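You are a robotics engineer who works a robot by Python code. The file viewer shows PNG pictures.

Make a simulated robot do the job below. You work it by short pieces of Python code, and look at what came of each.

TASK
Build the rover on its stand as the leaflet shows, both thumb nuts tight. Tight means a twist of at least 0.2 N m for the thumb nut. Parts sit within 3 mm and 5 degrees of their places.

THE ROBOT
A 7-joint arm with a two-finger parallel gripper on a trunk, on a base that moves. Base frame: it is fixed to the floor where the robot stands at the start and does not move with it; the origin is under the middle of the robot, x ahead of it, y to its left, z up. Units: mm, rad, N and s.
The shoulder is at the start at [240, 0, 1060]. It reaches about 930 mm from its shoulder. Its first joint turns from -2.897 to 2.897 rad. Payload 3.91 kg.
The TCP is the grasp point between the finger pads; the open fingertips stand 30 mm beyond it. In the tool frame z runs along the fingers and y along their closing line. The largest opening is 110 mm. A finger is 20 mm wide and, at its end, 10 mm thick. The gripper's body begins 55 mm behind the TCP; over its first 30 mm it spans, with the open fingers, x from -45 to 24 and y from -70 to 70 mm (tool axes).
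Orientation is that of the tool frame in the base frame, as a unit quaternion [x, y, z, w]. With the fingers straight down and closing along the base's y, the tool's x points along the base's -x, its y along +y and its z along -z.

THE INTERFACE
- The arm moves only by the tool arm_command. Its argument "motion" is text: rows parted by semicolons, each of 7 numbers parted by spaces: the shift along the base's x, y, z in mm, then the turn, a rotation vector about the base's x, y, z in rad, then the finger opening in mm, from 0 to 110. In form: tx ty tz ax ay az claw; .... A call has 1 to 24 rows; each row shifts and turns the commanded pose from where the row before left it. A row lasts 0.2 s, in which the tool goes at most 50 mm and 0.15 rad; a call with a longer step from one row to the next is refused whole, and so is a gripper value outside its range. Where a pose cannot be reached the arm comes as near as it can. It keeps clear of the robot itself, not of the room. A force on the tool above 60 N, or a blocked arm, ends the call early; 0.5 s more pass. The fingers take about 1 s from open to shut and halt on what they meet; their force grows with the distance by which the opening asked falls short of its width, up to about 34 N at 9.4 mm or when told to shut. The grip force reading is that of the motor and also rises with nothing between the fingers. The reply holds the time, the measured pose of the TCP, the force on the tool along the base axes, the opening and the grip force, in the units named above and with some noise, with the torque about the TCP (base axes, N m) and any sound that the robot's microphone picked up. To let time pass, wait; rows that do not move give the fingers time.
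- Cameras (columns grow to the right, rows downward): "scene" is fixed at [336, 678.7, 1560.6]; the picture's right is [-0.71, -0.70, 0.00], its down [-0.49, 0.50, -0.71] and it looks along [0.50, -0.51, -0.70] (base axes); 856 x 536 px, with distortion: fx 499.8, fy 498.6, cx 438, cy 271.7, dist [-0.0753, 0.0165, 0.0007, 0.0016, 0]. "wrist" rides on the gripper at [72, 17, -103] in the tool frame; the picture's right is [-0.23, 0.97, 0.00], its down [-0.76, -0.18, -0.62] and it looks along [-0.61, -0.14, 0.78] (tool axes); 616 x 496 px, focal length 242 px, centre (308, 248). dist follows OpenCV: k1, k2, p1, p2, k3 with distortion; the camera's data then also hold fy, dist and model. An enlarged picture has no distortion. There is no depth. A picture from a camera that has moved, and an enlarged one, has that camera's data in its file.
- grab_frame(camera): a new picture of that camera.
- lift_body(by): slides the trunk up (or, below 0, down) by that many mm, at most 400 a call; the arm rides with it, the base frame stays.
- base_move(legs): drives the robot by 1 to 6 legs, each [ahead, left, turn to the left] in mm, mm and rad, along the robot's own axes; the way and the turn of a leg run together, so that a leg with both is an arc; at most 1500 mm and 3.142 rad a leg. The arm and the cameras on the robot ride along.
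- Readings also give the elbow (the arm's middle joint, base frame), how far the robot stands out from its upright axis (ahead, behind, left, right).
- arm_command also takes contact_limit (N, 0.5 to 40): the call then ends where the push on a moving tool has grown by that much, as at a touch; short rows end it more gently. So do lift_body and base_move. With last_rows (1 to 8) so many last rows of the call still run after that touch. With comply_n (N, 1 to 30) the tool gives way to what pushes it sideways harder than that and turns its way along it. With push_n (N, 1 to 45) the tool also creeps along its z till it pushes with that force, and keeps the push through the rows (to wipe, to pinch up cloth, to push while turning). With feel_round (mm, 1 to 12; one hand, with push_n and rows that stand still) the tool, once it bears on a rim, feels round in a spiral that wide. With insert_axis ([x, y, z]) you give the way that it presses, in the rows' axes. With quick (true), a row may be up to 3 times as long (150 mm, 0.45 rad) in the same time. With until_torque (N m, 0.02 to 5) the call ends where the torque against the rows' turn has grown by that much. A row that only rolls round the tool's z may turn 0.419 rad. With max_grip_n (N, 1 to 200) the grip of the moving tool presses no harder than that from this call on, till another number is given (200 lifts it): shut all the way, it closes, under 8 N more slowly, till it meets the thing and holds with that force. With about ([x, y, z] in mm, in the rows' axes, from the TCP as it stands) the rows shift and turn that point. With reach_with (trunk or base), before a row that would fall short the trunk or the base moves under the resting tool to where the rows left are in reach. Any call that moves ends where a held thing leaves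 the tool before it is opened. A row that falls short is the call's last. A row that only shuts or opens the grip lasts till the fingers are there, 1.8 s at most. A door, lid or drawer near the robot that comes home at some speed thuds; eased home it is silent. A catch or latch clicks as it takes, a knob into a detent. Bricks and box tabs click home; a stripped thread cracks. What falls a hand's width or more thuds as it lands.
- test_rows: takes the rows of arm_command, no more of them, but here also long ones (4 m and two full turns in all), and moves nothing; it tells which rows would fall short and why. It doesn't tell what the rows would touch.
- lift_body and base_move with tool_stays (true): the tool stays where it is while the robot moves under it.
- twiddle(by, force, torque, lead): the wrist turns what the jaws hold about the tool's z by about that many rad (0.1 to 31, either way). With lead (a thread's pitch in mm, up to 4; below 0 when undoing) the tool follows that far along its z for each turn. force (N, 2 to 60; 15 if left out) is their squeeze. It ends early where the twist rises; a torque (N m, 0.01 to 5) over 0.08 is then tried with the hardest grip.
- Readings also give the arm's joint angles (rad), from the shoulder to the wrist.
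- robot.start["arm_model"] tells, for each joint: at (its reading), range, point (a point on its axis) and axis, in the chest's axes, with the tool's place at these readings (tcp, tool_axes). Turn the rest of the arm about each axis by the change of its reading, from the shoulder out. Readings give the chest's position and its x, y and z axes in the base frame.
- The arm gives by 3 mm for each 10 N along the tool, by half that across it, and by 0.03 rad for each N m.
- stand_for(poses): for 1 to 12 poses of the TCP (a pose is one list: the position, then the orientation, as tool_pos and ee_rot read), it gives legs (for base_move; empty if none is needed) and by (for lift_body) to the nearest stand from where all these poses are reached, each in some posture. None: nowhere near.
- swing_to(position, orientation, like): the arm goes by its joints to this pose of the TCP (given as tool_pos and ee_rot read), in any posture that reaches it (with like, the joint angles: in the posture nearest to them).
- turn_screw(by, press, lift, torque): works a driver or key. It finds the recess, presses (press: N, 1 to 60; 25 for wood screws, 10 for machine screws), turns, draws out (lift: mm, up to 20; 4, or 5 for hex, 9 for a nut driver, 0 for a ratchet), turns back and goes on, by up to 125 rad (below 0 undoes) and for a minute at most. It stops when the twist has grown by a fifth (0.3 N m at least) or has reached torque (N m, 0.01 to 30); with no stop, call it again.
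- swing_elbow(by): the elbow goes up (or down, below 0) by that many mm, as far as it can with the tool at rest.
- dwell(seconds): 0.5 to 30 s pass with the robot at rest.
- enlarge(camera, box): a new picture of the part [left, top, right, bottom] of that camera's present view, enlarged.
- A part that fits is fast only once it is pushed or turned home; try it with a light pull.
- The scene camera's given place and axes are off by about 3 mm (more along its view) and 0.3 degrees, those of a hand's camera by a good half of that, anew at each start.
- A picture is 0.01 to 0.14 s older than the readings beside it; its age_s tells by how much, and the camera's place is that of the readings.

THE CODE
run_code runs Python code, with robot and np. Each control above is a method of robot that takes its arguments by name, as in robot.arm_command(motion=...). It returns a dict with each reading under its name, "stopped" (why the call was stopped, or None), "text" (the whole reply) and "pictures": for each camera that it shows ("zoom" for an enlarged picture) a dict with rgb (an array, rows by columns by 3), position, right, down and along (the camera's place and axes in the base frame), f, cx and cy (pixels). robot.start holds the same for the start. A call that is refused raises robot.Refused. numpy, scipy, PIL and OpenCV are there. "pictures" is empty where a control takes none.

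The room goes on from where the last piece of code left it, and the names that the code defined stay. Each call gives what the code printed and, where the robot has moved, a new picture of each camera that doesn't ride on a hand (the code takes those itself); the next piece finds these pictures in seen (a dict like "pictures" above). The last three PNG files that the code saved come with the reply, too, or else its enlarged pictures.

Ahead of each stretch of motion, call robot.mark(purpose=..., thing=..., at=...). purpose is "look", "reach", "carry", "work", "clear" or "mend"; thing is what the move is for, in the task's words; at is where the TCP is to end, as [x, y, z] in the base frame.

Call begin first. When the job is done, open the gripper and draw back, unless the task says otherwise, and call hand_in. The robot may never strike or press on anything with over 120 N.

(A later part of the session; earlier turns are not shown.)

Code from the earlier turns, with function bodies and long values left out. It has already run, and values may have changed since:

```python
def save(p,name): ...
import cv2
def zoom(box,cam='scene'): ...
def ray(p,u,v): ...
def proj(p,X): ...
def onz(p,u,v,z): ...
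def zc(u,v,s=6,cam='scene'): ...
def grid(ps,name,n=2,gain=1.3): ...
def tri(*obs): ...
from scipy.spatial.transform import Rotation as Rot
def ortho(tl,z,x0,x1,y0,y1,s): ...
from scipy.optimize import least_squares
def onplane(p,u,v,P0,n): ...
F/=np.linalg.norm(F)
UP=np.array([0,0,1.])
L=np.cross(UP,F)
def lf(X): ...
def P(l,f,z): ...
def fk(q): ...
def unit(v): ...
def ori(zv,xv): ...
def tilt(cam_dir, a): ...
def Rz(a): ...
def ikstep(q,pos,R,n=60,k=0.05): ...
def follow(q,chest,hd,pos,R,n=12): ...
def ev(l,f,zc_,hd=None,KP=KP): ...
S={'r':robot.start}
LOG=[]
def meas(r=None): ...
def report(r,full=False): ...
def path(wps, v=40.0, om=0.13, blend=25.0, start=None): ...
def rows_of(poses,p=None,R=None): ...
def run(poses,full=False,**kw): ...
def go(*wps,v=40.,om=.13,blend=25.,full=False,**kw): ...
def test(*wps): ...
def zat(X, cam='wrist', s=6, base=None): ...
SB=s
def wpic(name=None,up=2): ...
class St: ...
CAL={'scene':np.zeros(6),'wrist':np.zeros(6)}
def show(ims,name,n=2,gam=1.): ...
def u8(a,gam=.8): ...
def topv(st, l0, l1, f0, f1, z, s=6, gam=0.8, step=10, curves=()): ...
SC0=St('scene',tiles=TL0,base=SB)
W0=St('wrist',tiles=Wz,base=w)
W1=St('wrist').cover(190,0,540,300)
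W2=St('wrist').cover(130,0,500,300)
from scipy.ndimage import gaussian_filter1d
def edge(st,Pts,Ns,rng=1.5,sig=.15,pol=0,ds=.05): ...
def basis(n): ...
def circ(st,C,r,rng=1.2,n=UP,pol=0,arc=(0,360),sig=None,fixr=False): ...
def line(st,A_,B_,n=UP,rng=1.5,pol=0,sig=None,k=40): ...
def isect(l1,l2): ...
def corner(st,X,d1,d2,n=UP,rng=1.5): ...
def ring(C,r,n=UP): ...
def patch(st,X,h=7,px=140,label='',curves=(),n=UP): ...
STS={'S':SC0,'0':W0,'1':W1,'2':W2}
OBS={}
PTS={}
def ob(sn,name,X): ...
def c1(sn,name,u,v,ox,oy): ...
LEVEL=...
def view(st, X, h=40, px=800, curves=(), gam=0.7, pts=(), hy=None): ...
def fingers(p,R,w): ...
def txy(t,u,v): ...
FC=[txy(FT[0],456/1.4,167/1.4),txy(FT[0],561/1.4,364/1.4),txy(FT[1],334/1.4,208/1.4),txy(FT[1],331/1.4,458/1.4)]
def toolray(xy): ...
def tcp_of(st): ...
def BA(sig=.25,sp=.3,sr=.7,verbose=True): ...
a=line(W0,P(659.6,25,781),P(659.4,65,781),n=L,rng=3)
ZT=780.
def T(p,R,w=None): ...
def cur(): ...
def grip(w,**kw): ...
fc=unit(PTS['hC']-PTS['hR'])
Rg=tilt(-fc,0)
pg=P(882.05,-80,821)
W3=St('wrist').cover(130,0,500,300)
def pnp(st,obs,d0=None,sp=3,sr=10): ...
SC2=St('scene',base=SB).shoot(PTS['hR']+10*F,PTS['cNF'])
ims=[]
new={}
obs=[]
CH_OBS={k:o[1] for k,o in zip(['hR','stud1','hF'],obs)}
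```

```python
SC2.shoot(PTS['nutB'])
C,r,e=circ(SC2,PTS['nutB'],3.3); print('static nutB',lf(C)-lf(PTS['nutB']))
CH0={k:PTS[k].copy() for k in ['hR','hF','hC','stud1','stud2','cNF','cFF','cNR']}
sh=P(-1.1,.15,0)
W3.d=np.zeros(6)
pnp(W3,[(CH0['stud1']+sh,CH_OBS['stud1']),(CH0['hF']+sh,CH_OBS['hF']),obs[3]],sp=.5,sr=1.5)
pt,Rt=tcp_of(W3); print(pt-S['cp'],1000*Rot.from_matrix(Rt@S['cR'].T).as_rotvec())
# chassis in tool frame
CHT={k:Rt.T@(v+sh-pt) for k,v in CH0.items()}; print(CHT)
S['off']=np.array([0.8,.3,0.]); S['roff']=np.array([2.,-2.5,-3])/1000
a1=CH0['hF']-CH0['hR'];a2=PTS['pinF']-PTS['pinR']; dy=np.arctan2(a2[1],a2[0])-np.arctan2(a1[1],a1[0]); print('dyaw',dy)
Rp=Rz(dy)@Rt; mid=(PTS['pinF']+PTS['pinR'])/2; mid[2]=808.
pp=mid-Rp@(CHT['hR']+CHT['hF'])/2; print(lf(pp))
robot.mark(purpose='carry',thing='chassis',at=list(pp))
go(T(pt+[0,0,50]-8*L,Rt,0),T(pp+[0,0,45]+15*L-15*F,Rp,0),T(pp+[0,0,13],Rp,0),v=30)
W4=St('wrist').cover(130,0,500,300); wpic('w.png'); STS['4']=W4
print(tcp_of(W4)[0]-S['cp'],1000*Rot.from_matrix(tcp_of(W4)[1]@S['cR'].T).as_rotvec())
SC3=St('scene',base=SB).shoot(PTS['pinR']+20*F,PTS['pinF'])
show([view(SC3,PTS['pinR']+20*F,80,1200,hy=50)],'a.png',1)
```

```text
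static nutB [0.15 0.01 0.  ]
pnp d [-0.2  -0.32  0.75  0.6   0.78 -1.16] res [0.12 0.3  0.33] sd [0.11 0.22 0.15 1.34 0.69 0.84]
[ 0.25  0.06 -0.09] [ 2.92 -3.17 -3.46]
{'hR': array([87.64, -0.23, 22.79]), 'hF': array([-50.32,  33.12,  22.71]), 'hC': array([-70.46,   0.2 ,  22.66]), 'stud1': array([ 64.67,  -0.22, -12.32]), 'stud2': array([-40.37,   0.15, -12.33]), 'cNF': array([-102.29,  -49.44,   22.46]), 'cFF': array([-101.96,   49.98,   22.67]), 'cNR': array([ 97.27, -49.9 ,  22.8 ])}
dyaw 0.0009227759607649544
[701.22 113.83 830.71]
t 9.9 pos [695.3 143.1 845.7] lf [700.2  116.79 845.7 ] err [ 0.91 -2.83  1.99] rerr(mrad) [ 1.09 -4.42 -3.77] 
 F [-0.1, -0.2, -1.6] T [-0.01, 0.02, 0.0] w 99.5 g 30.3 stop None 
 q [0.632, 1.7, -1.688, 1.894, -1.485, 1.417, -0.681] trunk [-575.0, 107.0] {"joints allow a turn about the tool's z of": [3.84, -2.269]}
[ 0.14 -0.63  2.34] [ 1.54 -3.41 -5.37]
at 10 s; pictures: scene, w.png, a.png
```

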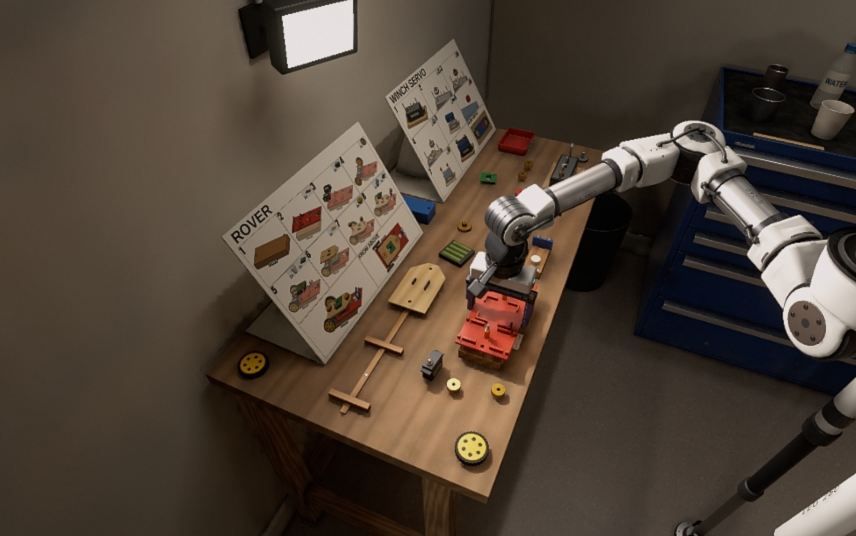

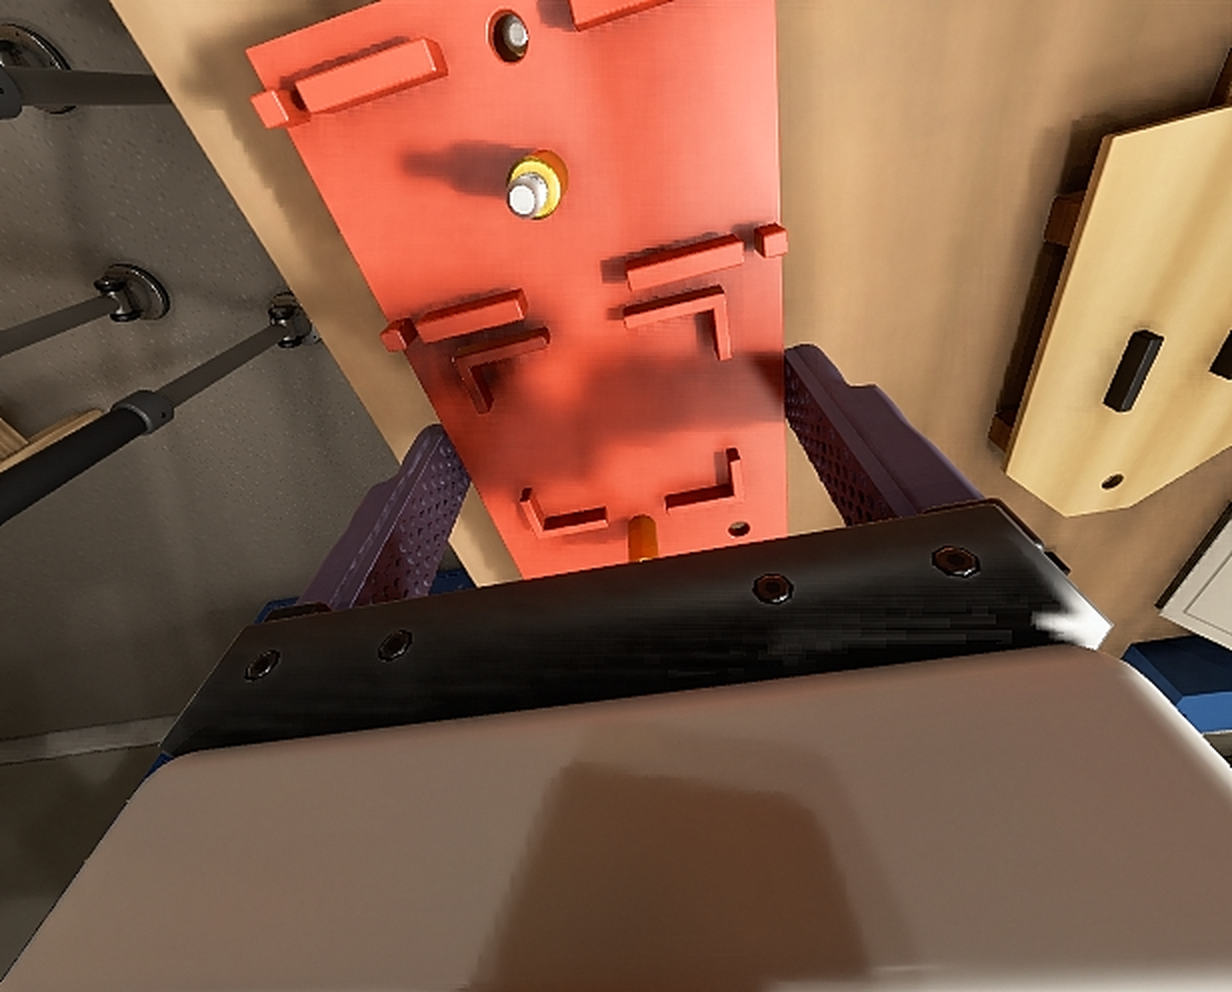

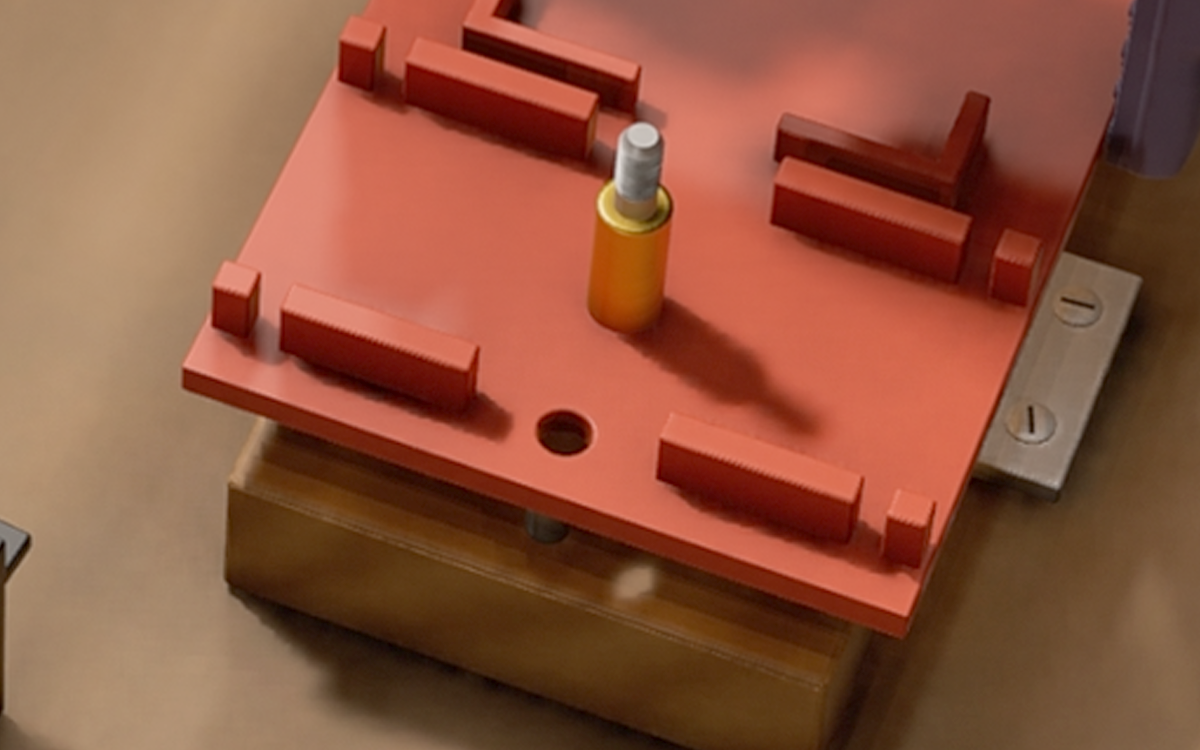

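```python
def meas_c(st,X,r0,ims=None,lab='',**kw):
    C,r,e=circ(st,X,r0,**kw)
    if ims is not None: ims.append(patch(st,C,r0+3,200,'%s r%.2f e%.2f'%(lab,r,e),[ring(C,r)],n=kw.get('n',UP)))
    return C
def tri2(*o):
    M=np.zeros((3,3));b=np.zeros(3);rr=[]
    for st,xy in o:
        p,d=st.ray(xy);Pm=np.eye(3)-np.outer(d,d);M+=Pm;b+=Pm@p;rr.append((Pm,p))
    X=np.linalg.solve(M,b); return X,sum(np.linalg.norm(Pm@(X-p)) for Pm,p in rr)
pt,Rt=tcp_of(W4); ims=[]
g={k:pt+Rt@v for k,v in CHT.items()}; print({k:lf(v) for k,v in g.items()})
o4={}
for k,r0 in [('hR',3.8),('stud1',2.),('hF',3.8)]:
    C=meas_c(W4,g[k],r0,ims,'w '+k,rng=.7); o4[k]=W4.xy(C); print('w',k,lf(C))
    if k!='hF':
        C2=meas_c(SC3,g[k],r0,ims,'s '+k,rng=1.5); X,e=tri2((W4,o4[k]),(SC3,SC3.xy(C2))); print('s',lf(C2),'tri',lf(X),e)
C=meas_c(W4,PTS['pinR'],2.,ims,'pin',rng=1.,pol=-1); print('pin seen',lf(C),'pin',lf(PTS['pinR']),lf(PTS['pinF']))
for k,d1,d2 in [('cNR',L*20,F*6)]:
    C=corner(W4,g[k],d1,d2,rng=.7);C2=corner(SC3,g[k],d1,d2,rng=1.2); print(k,lf(C),lf(C2))
a=line(SC3,g['cNR']+99.5*L+10*F,g['cNR']+99.5*L+45*F,rng=1.5);print(lf(a[0]),lf(a[1]))
ims.append(patch(W4,PTS['pinF'],7,200,'pinF'))
ims.append(view(SC3,g['cNF'],40,200))
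show(ims,'a.png',4)
```

```text
{'hR': array([700.97,  26.81, 823.28]), 'hF': array([732.93, 165.1 , 823.39]), 'hC': array([699.81, 184.91, 823.37]), 'stud1': array([700.67,  49.79, 858.38]), 'stud2': array([699.99, 154.83, 858.36]), 'cNF': array([649.86, 216.24, 823.46]), 'cFF': array([749.27, 216.9 , 823.44]), 'cNR': array([651.4 ,  16.69, 823.17])}
w hR [700.82  26.72 823.28]
s [700.73  27.22 823.28] tri [700.76  26.83 823.75] 0.25680755022361645
w stud1 [700.67  49.78 858.38]
s [700.55  50.31 858.38] tri [700.6   49.83 858.84] 0.34784357711157365
w hF [733.02 165.07 823.39]
pin seen [701.63  25.48 812.24] pin [701.72  26.24 812.24] [733.97 164.3  812.26]
cNR [651.24  16.52 823.17] [650.84  17.1  823.17]
[750.55  26.69 823.17] [750.25  61.69 823.17]
at 10 s; pictures: a.png
```

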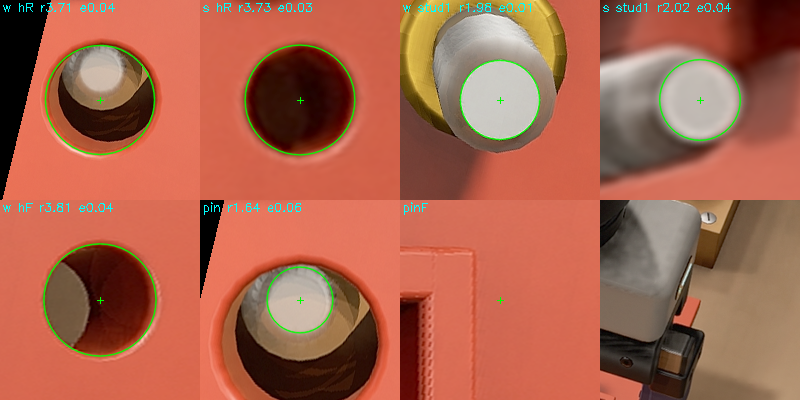

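```python
def rel(*steps,v=8.,om=.05,w=None,**kw):
    p=S['cp'].copy();R=S['cR'].copy();wps=[]
    for d in steps:
        d=np.asarray(d,float); p=p+d[:3]
        if len(d)>3: R=Rot.from_rotvec(d[3:6]).as_matrix()@R
        wps.append((p.copy(),R.copy(),w))
    return go(*wps,v=v,om=om,blend=2.,**kw)
r=rel(P(.85,-1.1,-4),P(0,0,-13),v=4,contact_limit=5)
W5=St('wrist').shoot(PTS['pinR'],PTS['pinF']); SC4=St('scene',base=SB).shoot(PTS['pinR']+20*F)
pt,Rt=tcp_of(W5); print(lf(pt),{k:lf(pt+Rt@v) for k,v in CHT.items() if k in('hR','hF')})
show([view(SC4,PTS['pinR']+20*F,70,800,hy=45),view(W5,PTS['pinR'],12,400),view(W5,PTS['pinF'],12,400)],'a.png',2)
```

```text
t 11.3 pos [695.8 146.5 839.3] lf [701.89 113.8  839.3 ] err [ 1.01 -0.76 12.59] rerr(mrad) [ 1.09 -4.42 -3.77] 
 F [0.2, -1.1, -1.4] T [0.0, -0.06, -0.03] w 99.5 g 30.4 stop stopped in row 5: the force on the tool changed by as much as was asked; the commanded pose now lies on the row's line, as far along as the tool got 
 q [0.621, 1.693, -1.7, 1.888, -1.496, 1.41, -0.675] trunk [-575.0, 107.0] {"joints allow a turn about the tool's z of": [3.84, -2.269], 'stopped in row 5': "the force on the tool changed by as much as was asked; the commanded pose now lies on the row's line, as far along as the tool got"}
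STOPPED time: 11.3
tool_pos: [695.8, 146.5, 839.3]
ee_rot: [0.569, 0.822, 0.001, 0.001]
contact_force: [0.2, -1.1, -1.4]
ft_torque: [0.0, -0.06, -0.03]
width: 99.5
grip_force: 30.4
joint angles: [0.621, 1.693, -1.7, 1.888, -1.496, 1.41, -0.675]
elbow: [549.5, -179.2, 1100.5]
joints allow a turn about the tool's z of: [3.84, -2.269]
trunk travel left (down, up): [-575.0, 107.0]
robot x, y, heading: [2.4, 2.2, -0.004]
stands out: [761.0, 340.0, 340.0, 340.0]
chest position: [140.8, -0.3, 1060.1]
chest axes: [[1.0, 0.0001, 0.0001], [-0.0001, 1.0, 0.0], [-0.0001, 0.0, 1.0]]
stopped in row 5: the force on the tool changed by as much as was asked; the commanded pose now lies on the row's line, as far along as the tool got
[701.74 110.81 840.18] {'hR': array([702.35,  23.21, 817.25]), 'hF': array([734.46, 161.46, 817.62])}
at 11 s; pictures: scene, a.png
```

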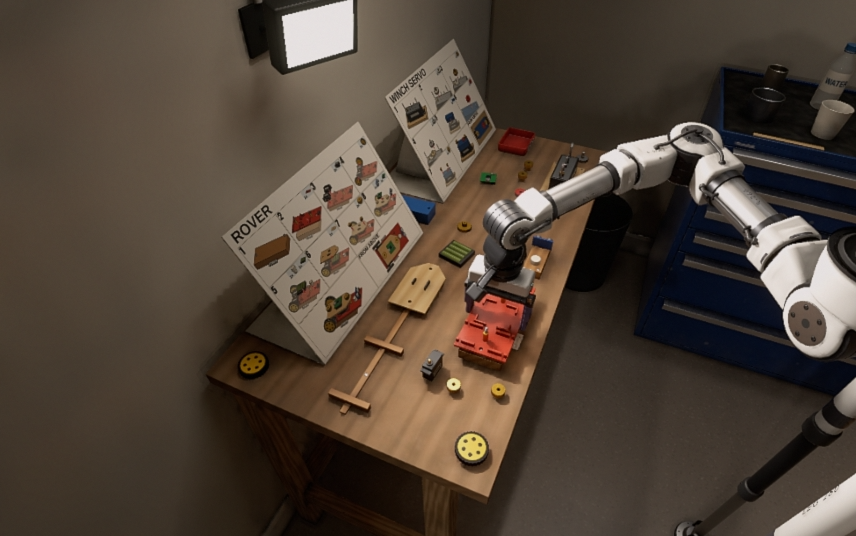

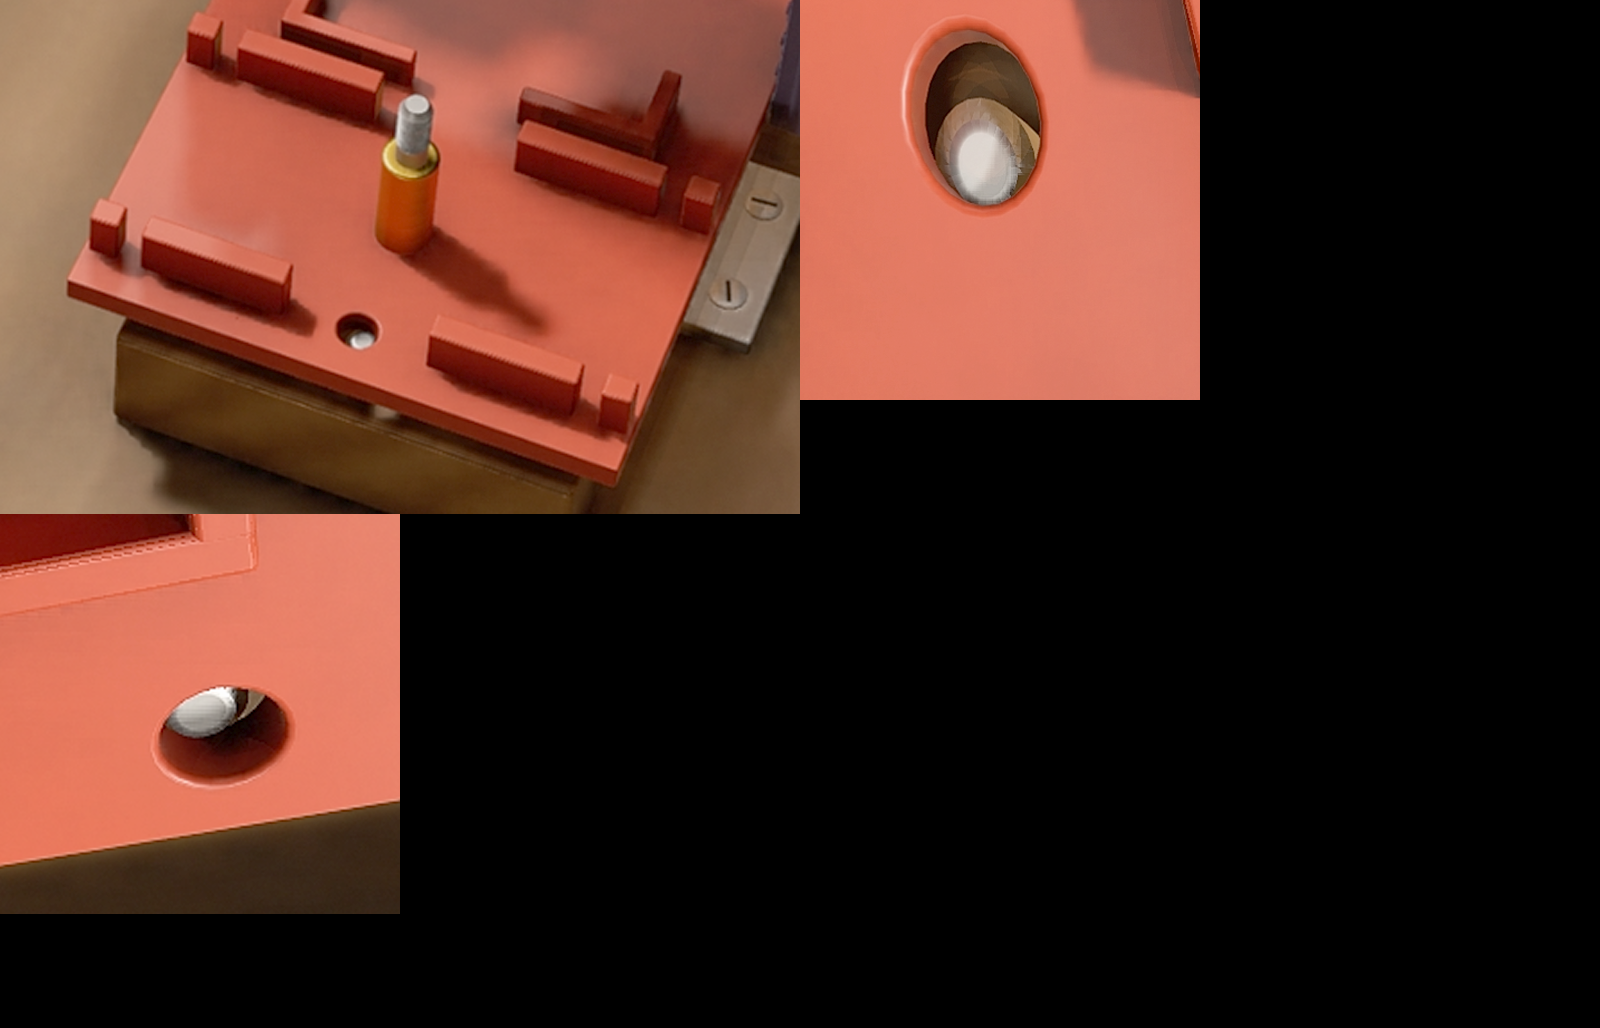

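```python
ims=[]
g={k:pt+Rt@v for k,v in CHT.items()}
Cw=meas_c(W5,g['hR'],3.8,ims,'hR',rng=.7); Cf=meas_c(W5,g['hF'],3.8,ims,'hF',rng=.7)
Cp=meas_c(W5,PTS['pinR']-1.5*F,2.,ims,'pinR',rng=1.2,pol=-1); Cq=meas_c(W5,PTS['pinF']-1.5*F,2.,ims,'pinF',rng=1.5,pol=-1)
print(lf(Cw),lf(Cp),lf(Cf),lf(Cq))
Cs=meas_c(SC4,g['hR']+1.5*F,3.8,ims,'s hR',rng=1.5); Ct=meas_c(SC4,g['stud1']+1.5*F,2.,ims,'s stud',rng=1.5); print(lf(Cs),lf(Ct))
show(ims,'a.png',6)
```

```text
[702.26  23.07 817.25] [701.39  24.65 812.24] [734.52 161.3  817.62] [734.37 164.15 812.26]
[702.28  24.71 817.25] [702.07  47.88 852.39]
at 11 s; pictures: a.png
```

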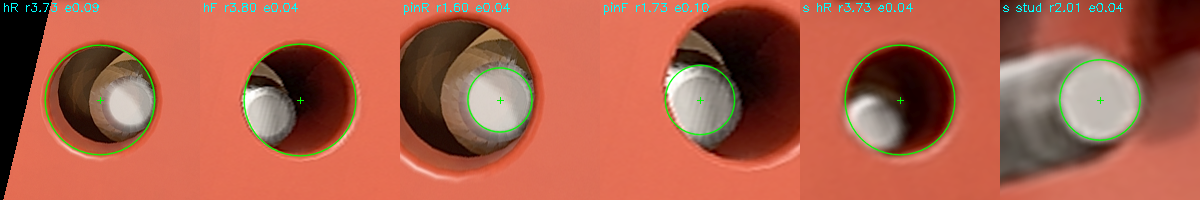

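```python
S['cp']=LOG[-1][3].copy(); S['cp'][2]=838.5; S['cR']=LOG[-1][4].copy()
def run(poses,full=False,**kw):
    for i in range(0,len(poses),24):
        ch=poses[i:i+24]; p0=S['cp'].copy();R0_=S['cR'].copy(); r=robot.arm_command(motion='; '.join(rows_of(ch)),**kw)
        S['cp'],S['cR'],S['w']=ch[-1][0].copy(),ch[-1][1].copy(),ch[-1][2]
        if r['stopped']:
            m=meas(r)[0]-S['off']; best=None; prev=(p0,R0_)
            for q,Q,w in ch:
                d=q-prev[0]; t=np.clip((m-prev[0])@d/(d@d+1e-9),0,1); x=prev[0]+t*d; e=np.linalg.norm(x-m)
                if best is None or e<best[0]: best=(e,x,Rot.from_rotvec(t*Rot.from_matrix(Q@prev[1].T).as_rotvec()).as_matrix()@prev[1])
                prev=(q,Q)
            S['cp'],S['cR']=best[1],best[2]
        report(r,full)
        if r['stopped']: break
    return r
def report(r,full=False):
    S['r']=r; p,R=meas(r); LOG.append((r.get('time'),p,R,S['cp'].copy(),S['cR'].copy(),r.get('joint angles')))
    if full: print(r['text'])
    else: print('t',r['time'],'lf',lf(p),'err lf',lf(p-S['cp']),'rerr',1000*Rot.from_matrix(R@S['cR'].T).as_rotvec(),'\n F(lf)',lf(np.array(r['contact_force'])),'T',lf(np.array(r['ft_torque'])),'w',r['width'],'g',r['grip_force'],'q',r['joint angles'],'\n ',{k:r[k] for k in r if k not in robot.start and not k.startswith('joints allow')},r['stopped'] or '')
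    return r
r=rel(P(-.6,1.4,0),P(0,0,-3),P(0,0,-8.5),v=3,contact_limit=7)
W5=St('wrist').shoot(PTS['pinR'],PTS['pinF']); SC4=St('scene',base=SB).shoot(PTS['pinR']+20*F)
pt,Rt=tcp_of(W5); print(lf(pt),{k:lf(pt+Rt@v) for k,v in CHT.items() if k in('hR','hF')})
show([view(SC4,PTS['pinR']+20*F,70,800,hy=35),view(W5,PTS['pinR'],12,400),view(W5,PTS['pinF'],12,400)],'a.png',2)
```

```text
t 13.1 lf [700.54 114.24 831.4 ] err lf [-0.08  0.12 -0.  ] rerr [-0.56 -3.28 -3.77] 
 F(lf) [-0.29  0.21  0.7 ] T [ 0.03 -0.12  0.02] w 99.5 g 29.7 q [0.621, 1.684, -1.714, 1.89, -1.51, 1.4, -0.675] 
  {'stopped in row 6': "the force on the tool changed by as much as was asked; the commanded pose now lies on the row's line, as far along as the tool got"} stopped in row 6: the force on the tool changed by as much as was asked; the commanded pose now lies on the row's line, as far along as the tool got
[701.3  112.35 831.3 ] {'hR': array([701.92,  24.72, 808.47]), 'hF': array([734.  , 162.98, 808.69])}
at 13 s; pictures: scene, a.png
```

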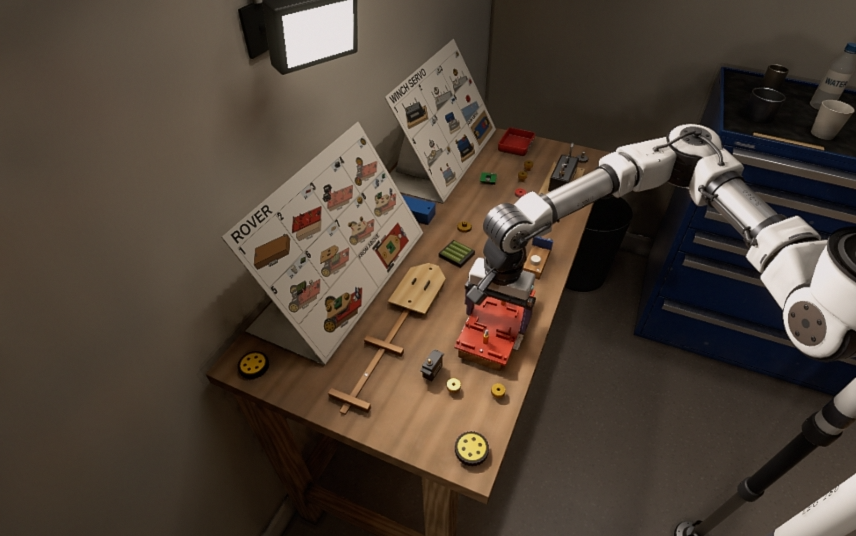

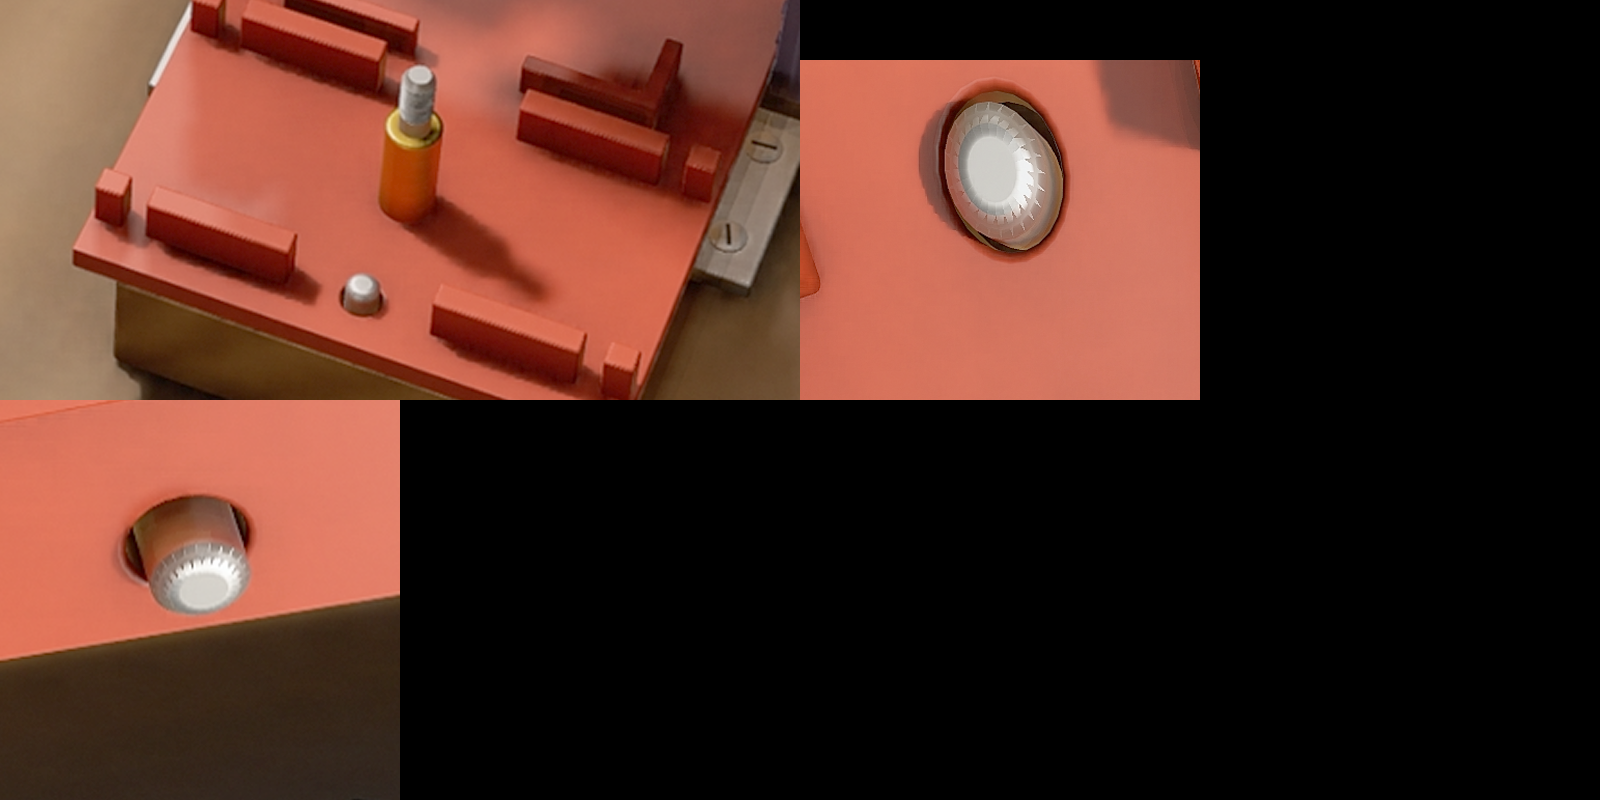

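```python
SC4.shoot(P(776,-30,800))
show([topv(st,750,800,-70,10,817,10,step=10) for st in (SC0,W1,W0,SC4)],'a.png')
W3d=W3
# cradle in chassis coordinates, from the close view while gripped (chassis top z=799.2)
show([topv(W3,825,940,-185,-35,807.2,10,step=10)],'b.png',1)
```

```text
at 13 s; pictures: a.png, b.png
```

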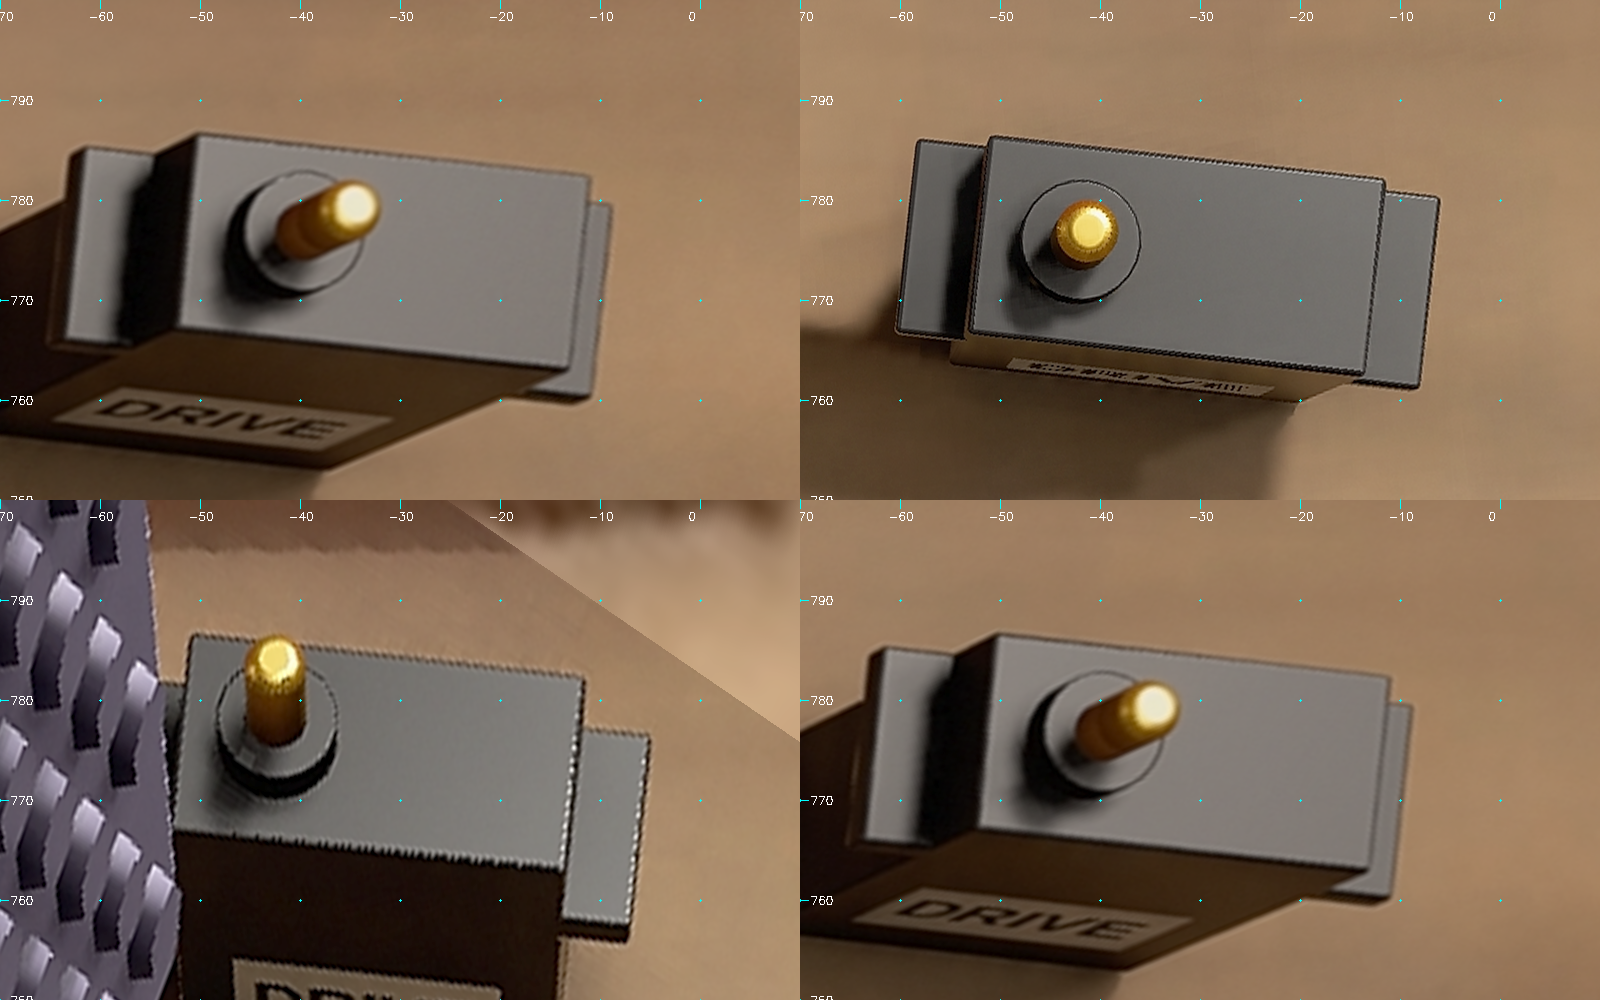

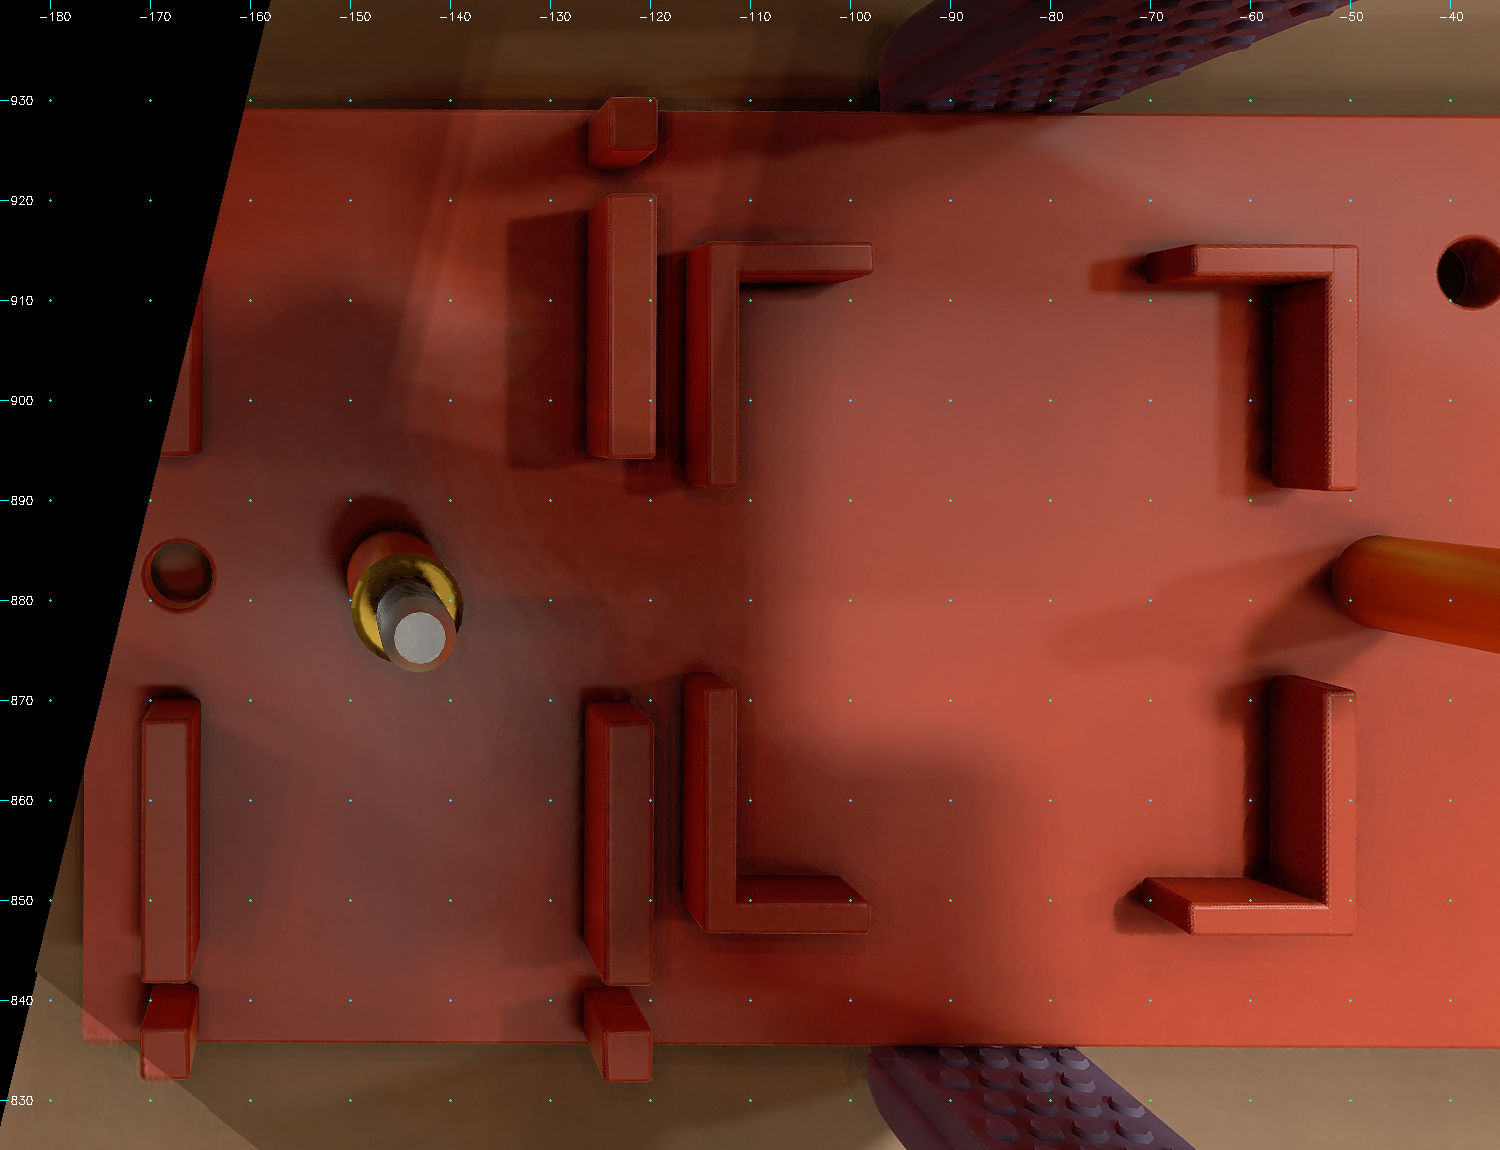

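```python
def box_edges(lo,hi):
    E=[]
    for ax in range(3):
        o=[i for i in range(3) if i!=ax]
        for a in (lo,hi):
            for b in (lo,hi):
                p=np.zeros(3);p[o[0]]=a[o[0]];p[o[1]]=b[o[1]];q=p.copy();p[ax]=lo[ax];q[ax]=hi[ax];E.append((p,q))
    return E
def model_pts(m,ns=8):
    X=[];Tn=[]
    for lo,hi in m.get('box',[]):
        for p,q in box_edges(lo,hi):
            t=np.linspace(.12,.88,ns)[:,None];X.append(p+t*(q-p));Tn.append(np.tile(unit(q-p),(ns,1)))
    for p,q in m.get('seg',[]):
        p=np.array(p,float);q=np.array(q,float);t=np.linspace(.1,.9,2*ns)[:,None];X.append(p+t*(q-p));Tn.append(np.tile(unit(q-p),(2*ns,1)))
    for c,r in m.get('circ',[]):
        th=np.linspace(0,2*np.pi,28,endpoint=False);X.append(np.array(c)+r*np.c_[np.cos(th),np.sin(th),0*th]);Tn.append(np.c_[-np.sin(th),np.cos(th),0*th])
    return np.vstack(X),np.vstack(Tn)
def hidden(cam,X,boxes,eps=.25):
    h=np.zeros(len(X),bool);d=cam-X
    for lo,hi in boxes:
        lo=np.array(lo)+eps;hi=np.array(hi)-eps
        with np.errstate(all='ignore'):
            t1=(lo-X)/d;t2=(hi-X)/d
        a=np.minimum(t1,t2).max(1);b=np.maximum(t1,t2).min(1);h|=(a<b)&(b>0)&(a<1)
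    return h
def hand_boxes(w):
    return [((-10.5,w/2,-50),(10.5,w/2+10,30.5)),((-10.5,-w/2-10,-50),(10.5,-w/2,30.5)),((-13,w/2,-55),(13,w/2+16,8)),((-13,-w/2-16,-55),(13,-w/2,8)),((-45,-71,-130),(25,71,-54))]
def visible(st,m,p,R,X,hand=None,extra=None):
    cam=st.pose()[0]; v=~hidden(R.T@(cam-p),X,m.get('box',[])+m.get('occ',[])); Xw=p+X@R.T
    if hand is not None:
        hp,hR,w=hand; v&=~hidden(hR.T@(cam-hp),(Xw-hp)@hR,hand_boxes(w)+([((55,0,-140),(98,35,-85))] if st.cam=='scene' else []),-.5)
    if extra:
        for (m2,p2,R2) in extra: v&=~hidden(R2.T@(cam-p2),(Xw-p2)@R2,m2.get('box',[])+m2.get('occ',[]))
    return v
def fit(fun,x0,sd,views,rngs=(2.,1.2,.7,.5),verbose=True,extra=None):
    # fun(x)->(model,p,R); views: (station,hand)
    x0=np.array(x0,float);sd=np.array(sd,float);x=x0.copy()
    for rg in rngs:
        m,p,R=fun(x);X,Tn=model_pts(m);D_=[]
        for st,hand in views:
            idx=np.where(visible(st,m,p,R,X,hand,extra))[0]; Xw=p+X[idx]@R.T; xy=st.xy(Xw); t2=st.xy(Xw+.1*Tn[idx]@R.T)-xy
            n=np.c_[-t2[:,1],t2[:,0]];n/=np.linalg.norm(n,axis=1,keepdims=True)
            dist=np.median((Xw-st.pose()[0])@st.pose()[1][:,2]); pxs=1/(st.base['f']*6); rr=max(rg/dist,2.5*pxs); t=np.arange(-rr-2*pxs,rr+2*pxs,pxs/2)
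            I=np.sqrt(np.clip(st.samp_xy(xy[:,None,:]+n[:,None,:]*t[None,:,None]),0,255)); g=np.linalg.norm(gaussian_filter1d(I,2.4,axis=1,order=1,mode='nearest'),axis=2)
            gw=g*np.exp(-.5*(t/rr)**2); gw[:,:3]=0;gw[:,-3:]=0; k=gw.argmax(1); i=np.arange(len(k)); ok=(g[i,k]>.04)&(g[i,k]>=g[i,k-1])&(g[i,k]>=g[i,np.minimum(k+1,len(t)-1)])&(I.min((1,2))>=0)&(I.sum(2).min(1)>0)
            D_.append((st,idx[ok],(xy+n*t[k][:,None])[ok],n[ok],dist,np.clip(g[i,k][ok]/.2,.3,1)))
        def f(z):
            m,p,R=fun(x0+z*sd);X,_=model_pts(m)
            return np.concatenate([((st.xy(p+X[idx]@R.T)-q)*n).sum(1)*dist*w_/.25 for st,idx,q,n,dist,w_ in D_]+[z])
        res=least_squares(f,(x-x0)/sd,loss='cauchy',f_scale=max(1,rg*1.5),diff_step=None); x=x0+res.x*sd
    if verbose: print('fit',x,'n',[len(d[1]) for d in D_],'med',np.median(np.abs(res.fun))*.25,'\n  sd',np.sqrt(np.diag(np.linalg.pinv(res.jac.T@res.jac)))*sd)
    return x
def vis_pts(st,m,p,R,hand=None,extra=None,ns=14):
    X,_=model_pts(m,ns); return (p+X@R.T)[visible(st,m,p,R,X,hand,extra)]
def overlay(st,X,h,px,items,hand=None,hy=None,gam=.6,extra=None):
    im=view(st,X,h,px,gam=gam,hy=hy); p,R=st.pose(); k=2*h/((X-p)@R[:,2])/px; c=st.xy(X)
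    for j,it in enumerate(items):
        for q in (st.xy(vis_pts(st,*it,hand,extra))-c)/k+[im.shape[1]/2-.5,im.shape[0]/2-.5]: cv2.circle(im,tuple((q*16).astype(int).tolist()),16,[(0,255,0),(0,255,255),(255,0,255)][j%3],-1,cv2.LINE_AA,4)
    return im
def servo(d):
    a,b,H,e0,e1,ea,sx,hb,hs,rb=d
    return {'box':[((-a,-b,0),(a,b,H)),((a,-b,e0),(ea,b,e1)),((-ea,-b,e0),(-a,b,e1))],'circ':[((sx,0,H+hb),rb),((sx,0,H+hs),1.9)],'occ':[((sx-4.5,-4.5,H),(sx+4.5,4.5,H+hb)),((sx-2.4,-2.4,H),(sx+2.4,2.4,H+hs))]}
def yawR(a): return np.column_stack([np.cos(a)*F+np.sin(a)*L,-np.sin(a)*F+np.cos(a)*L,UP])
SD0=[19.9,9.9,38,28,31,27,10,3,11,6]
fA=lambda x:(servo(x[3:]),P(x[0],x[1],ZT),yawR(x[2]))
xA=fit(fA,[774.3,-32.2,np.pi-.107]+SD0,[1,1,.03]+[.5,.5,1.5,1.5,1.5,1,1,1,2,.5],[(SC0,None),(W1,None),(W0,(*tcp_of(W0),110)),(W2,(*tcp_of(W2),110))],rngs=(1.2,1.,.7,.5))
show([overlay(st,P(774,-32,803),36,800,[fA(xA)],h_,hy=25) for st,h_ in [(SC0,None),(W1,None),(W0,(*tcp_of(W0),110)),(W2,(*tcp_of(W2),110))]],'a.png')
```

```text
fit [774.49 -32.34   3.03  19.86   9.78  37.56  28.05  31.13  26.88   9.68   2.78  10.9    5.75] n [160, 193, 148, 52] med 0.13925754919863795 
  sd [0.03 0.03 0.   0.04 0.03 0.13 0.13 0.1  0.03 0.05 0.19 0.17 0.05]
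at 13 s; pictures: a.png
```

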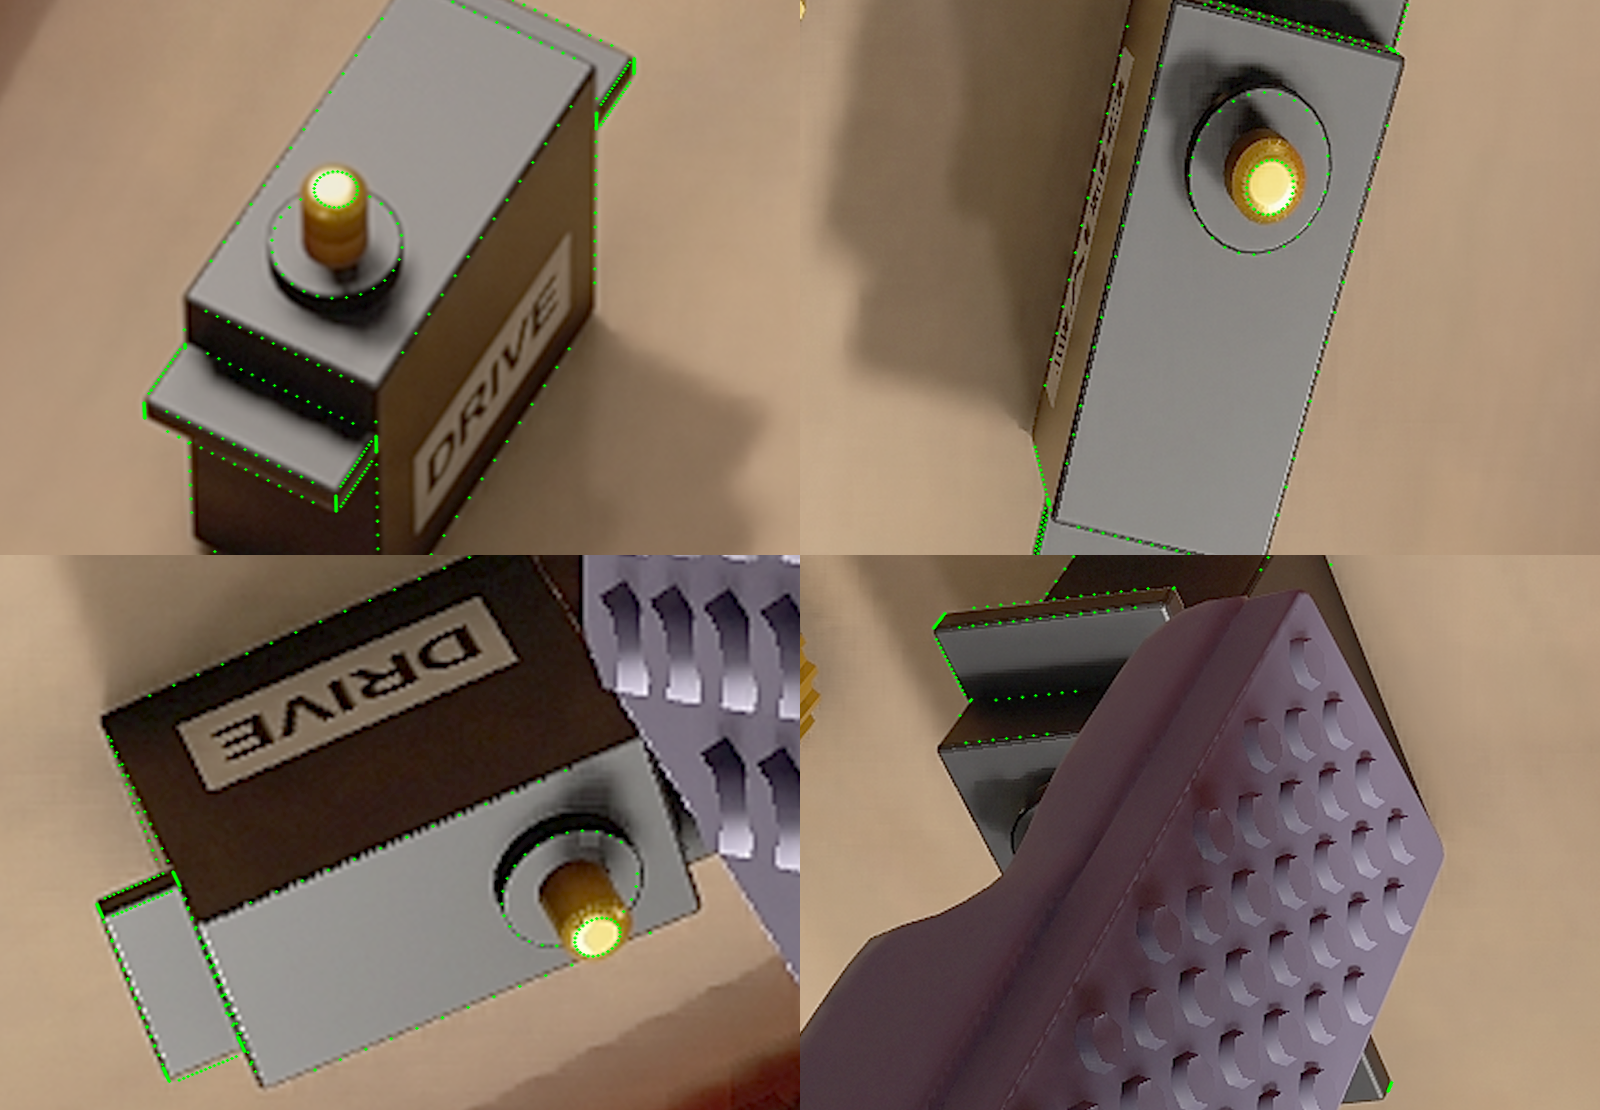

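```python
def chassis(d):
    cx,gi,wt,y0,y1,hw,p0,p1,hp,bx0,bx1,by,bt,hb,sx,sa,sb,sh,ia,ib=d
    B_=[((-10,-49.75,-4),(189.6,49.75,0))]
    def add(x0,x1,y0_,y1_,h): B_.append(((min(x0,x1),min(y0_,y1_),0),(max(x0,x1),max(y0_,y1_),h)))
    for sy in (1,-1):
        for s_ in (1,-1):
            add(cx+s_*gi,cx+s_*(gi+wt),sy*y0,sy*y1,hw); add(cx+s_*gi,cx+s_*(gi+wt),sy*p0,sy*p1,hp)
        for x,s_ in ((bx0,-1),(bx1,1)):
            add(x,x+s_*bt,sy*10,sy*(by+bt),hb); add(x,x-s_*13.3,sy*by,sy*(by+bt),hb)
    add(sx-sa,sx+sa,-sb,sb,sh)
    seg=[((sx-ia,-ib,sh),(sx-ia,ib,sh)),((sx+ia,-ib,sh),(sx+ia,ib,sh)),((sx-ia,-ib,sh),(sx+ia,-ib,sh)),((sx-ia,ib,sh),(sx+ia,ib,sh))]
    return {'box':B_,'seg':seg,'circ':[((23,0,35.05),2.),((128.05,0,35.05),2.),((158.1,0,0),8.6),((138.05,33,0),3.8),((0,0,0),3.8)],
      'occ':[((x-5,-5,0),(x+5,5,23)) for x in (23,128)]+[((x-3,-3,0),(x+3,3,35)) for x in (23,128)]}
CD0=[22.9,20.6,4.9,12.5,39,9,43.2,48.5,10,57,115.9,31.3,3,8,180.5,5.5,11,10,2.5,6.8]
yaw0=np.arctan2((CH0['hC']-CH0['hR'])@L,(CH0['hC']-CH0['hR'])@F)
fC=lambda x:(chassis(x[4:]),P(x[0],x[1],x[2]),yawR(x[3]))
xC=fit(fC,list(lf(CH0['hR']))+[yaw0]+CD0,[.3,.3,.3,.003]+[.8]*14+[2,1,1,2,1,1],[(SC0,None),(W1,(*tcp_of(W1),110)),(W2,(*tcp_of(W2),110))],rngs=(2,1.2,.8,.6,.5))
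CD=xC[4:].copy(); print(dict(zip('cx,gi,wt,y0,y1,hw,p0,p1,hp,bx0,bx1,by,bt,hb,sx,sa,sb,sh,ia,ib'.split(','),CD.round(2).tolist())))
show([overlay(W2,P(882,-145,805),60,800,[fC(xC)],hy=45),overlay(W2,P(882,-20,805),50,800,[fC(xC)],hy=37.5),overlay(W1,P(882,-20,805),60,800,[fC(xC)],hy=45),overlay(SC0,P(882,-20,805),60,800,[fC(xC)],hy=45)],'a.png')
```

```text
fit [ 882.38 -168.26  798.99   -0.     23.     20.62    4.7    13.19   39.06    9.22   43.85   48.74    9.24   57.16  116.68   31.78    3.01    6.78  181.02
    5.7    10.8    10.15    2.6     6.56] n [1041, 769, 1029] med 0.10545202568167082 
  sd [0.02 0.03 0.04 0.   0.03 0.02 0.03 0.03 0.04 0.08 0.04 0.03 0.08 0.03 0.03 0.02 0.02 0.06 0.05 0.05 0.04 0.08 0.05 0.04]
{'cx': 23.0, 'gi': 20.62, 'wt': 4.7, 'y0': 13.19, 'y1': 39.06, 'hw': 9.22, 'p0': 43.85, 'p1': 48.74, 'hp': 9.24, 'bx0': 57.16, 'bx1': 116.68, 'by': 31.78, 'bt': 3.01, 'hb': 6.78, 'sx': 181.02, 'sa': 5.7, 'sb': 10.8, 'sh': 10.15, 'ia': 2.6, 'ib': 6.56}
at 13 s; pictures: a.png
```

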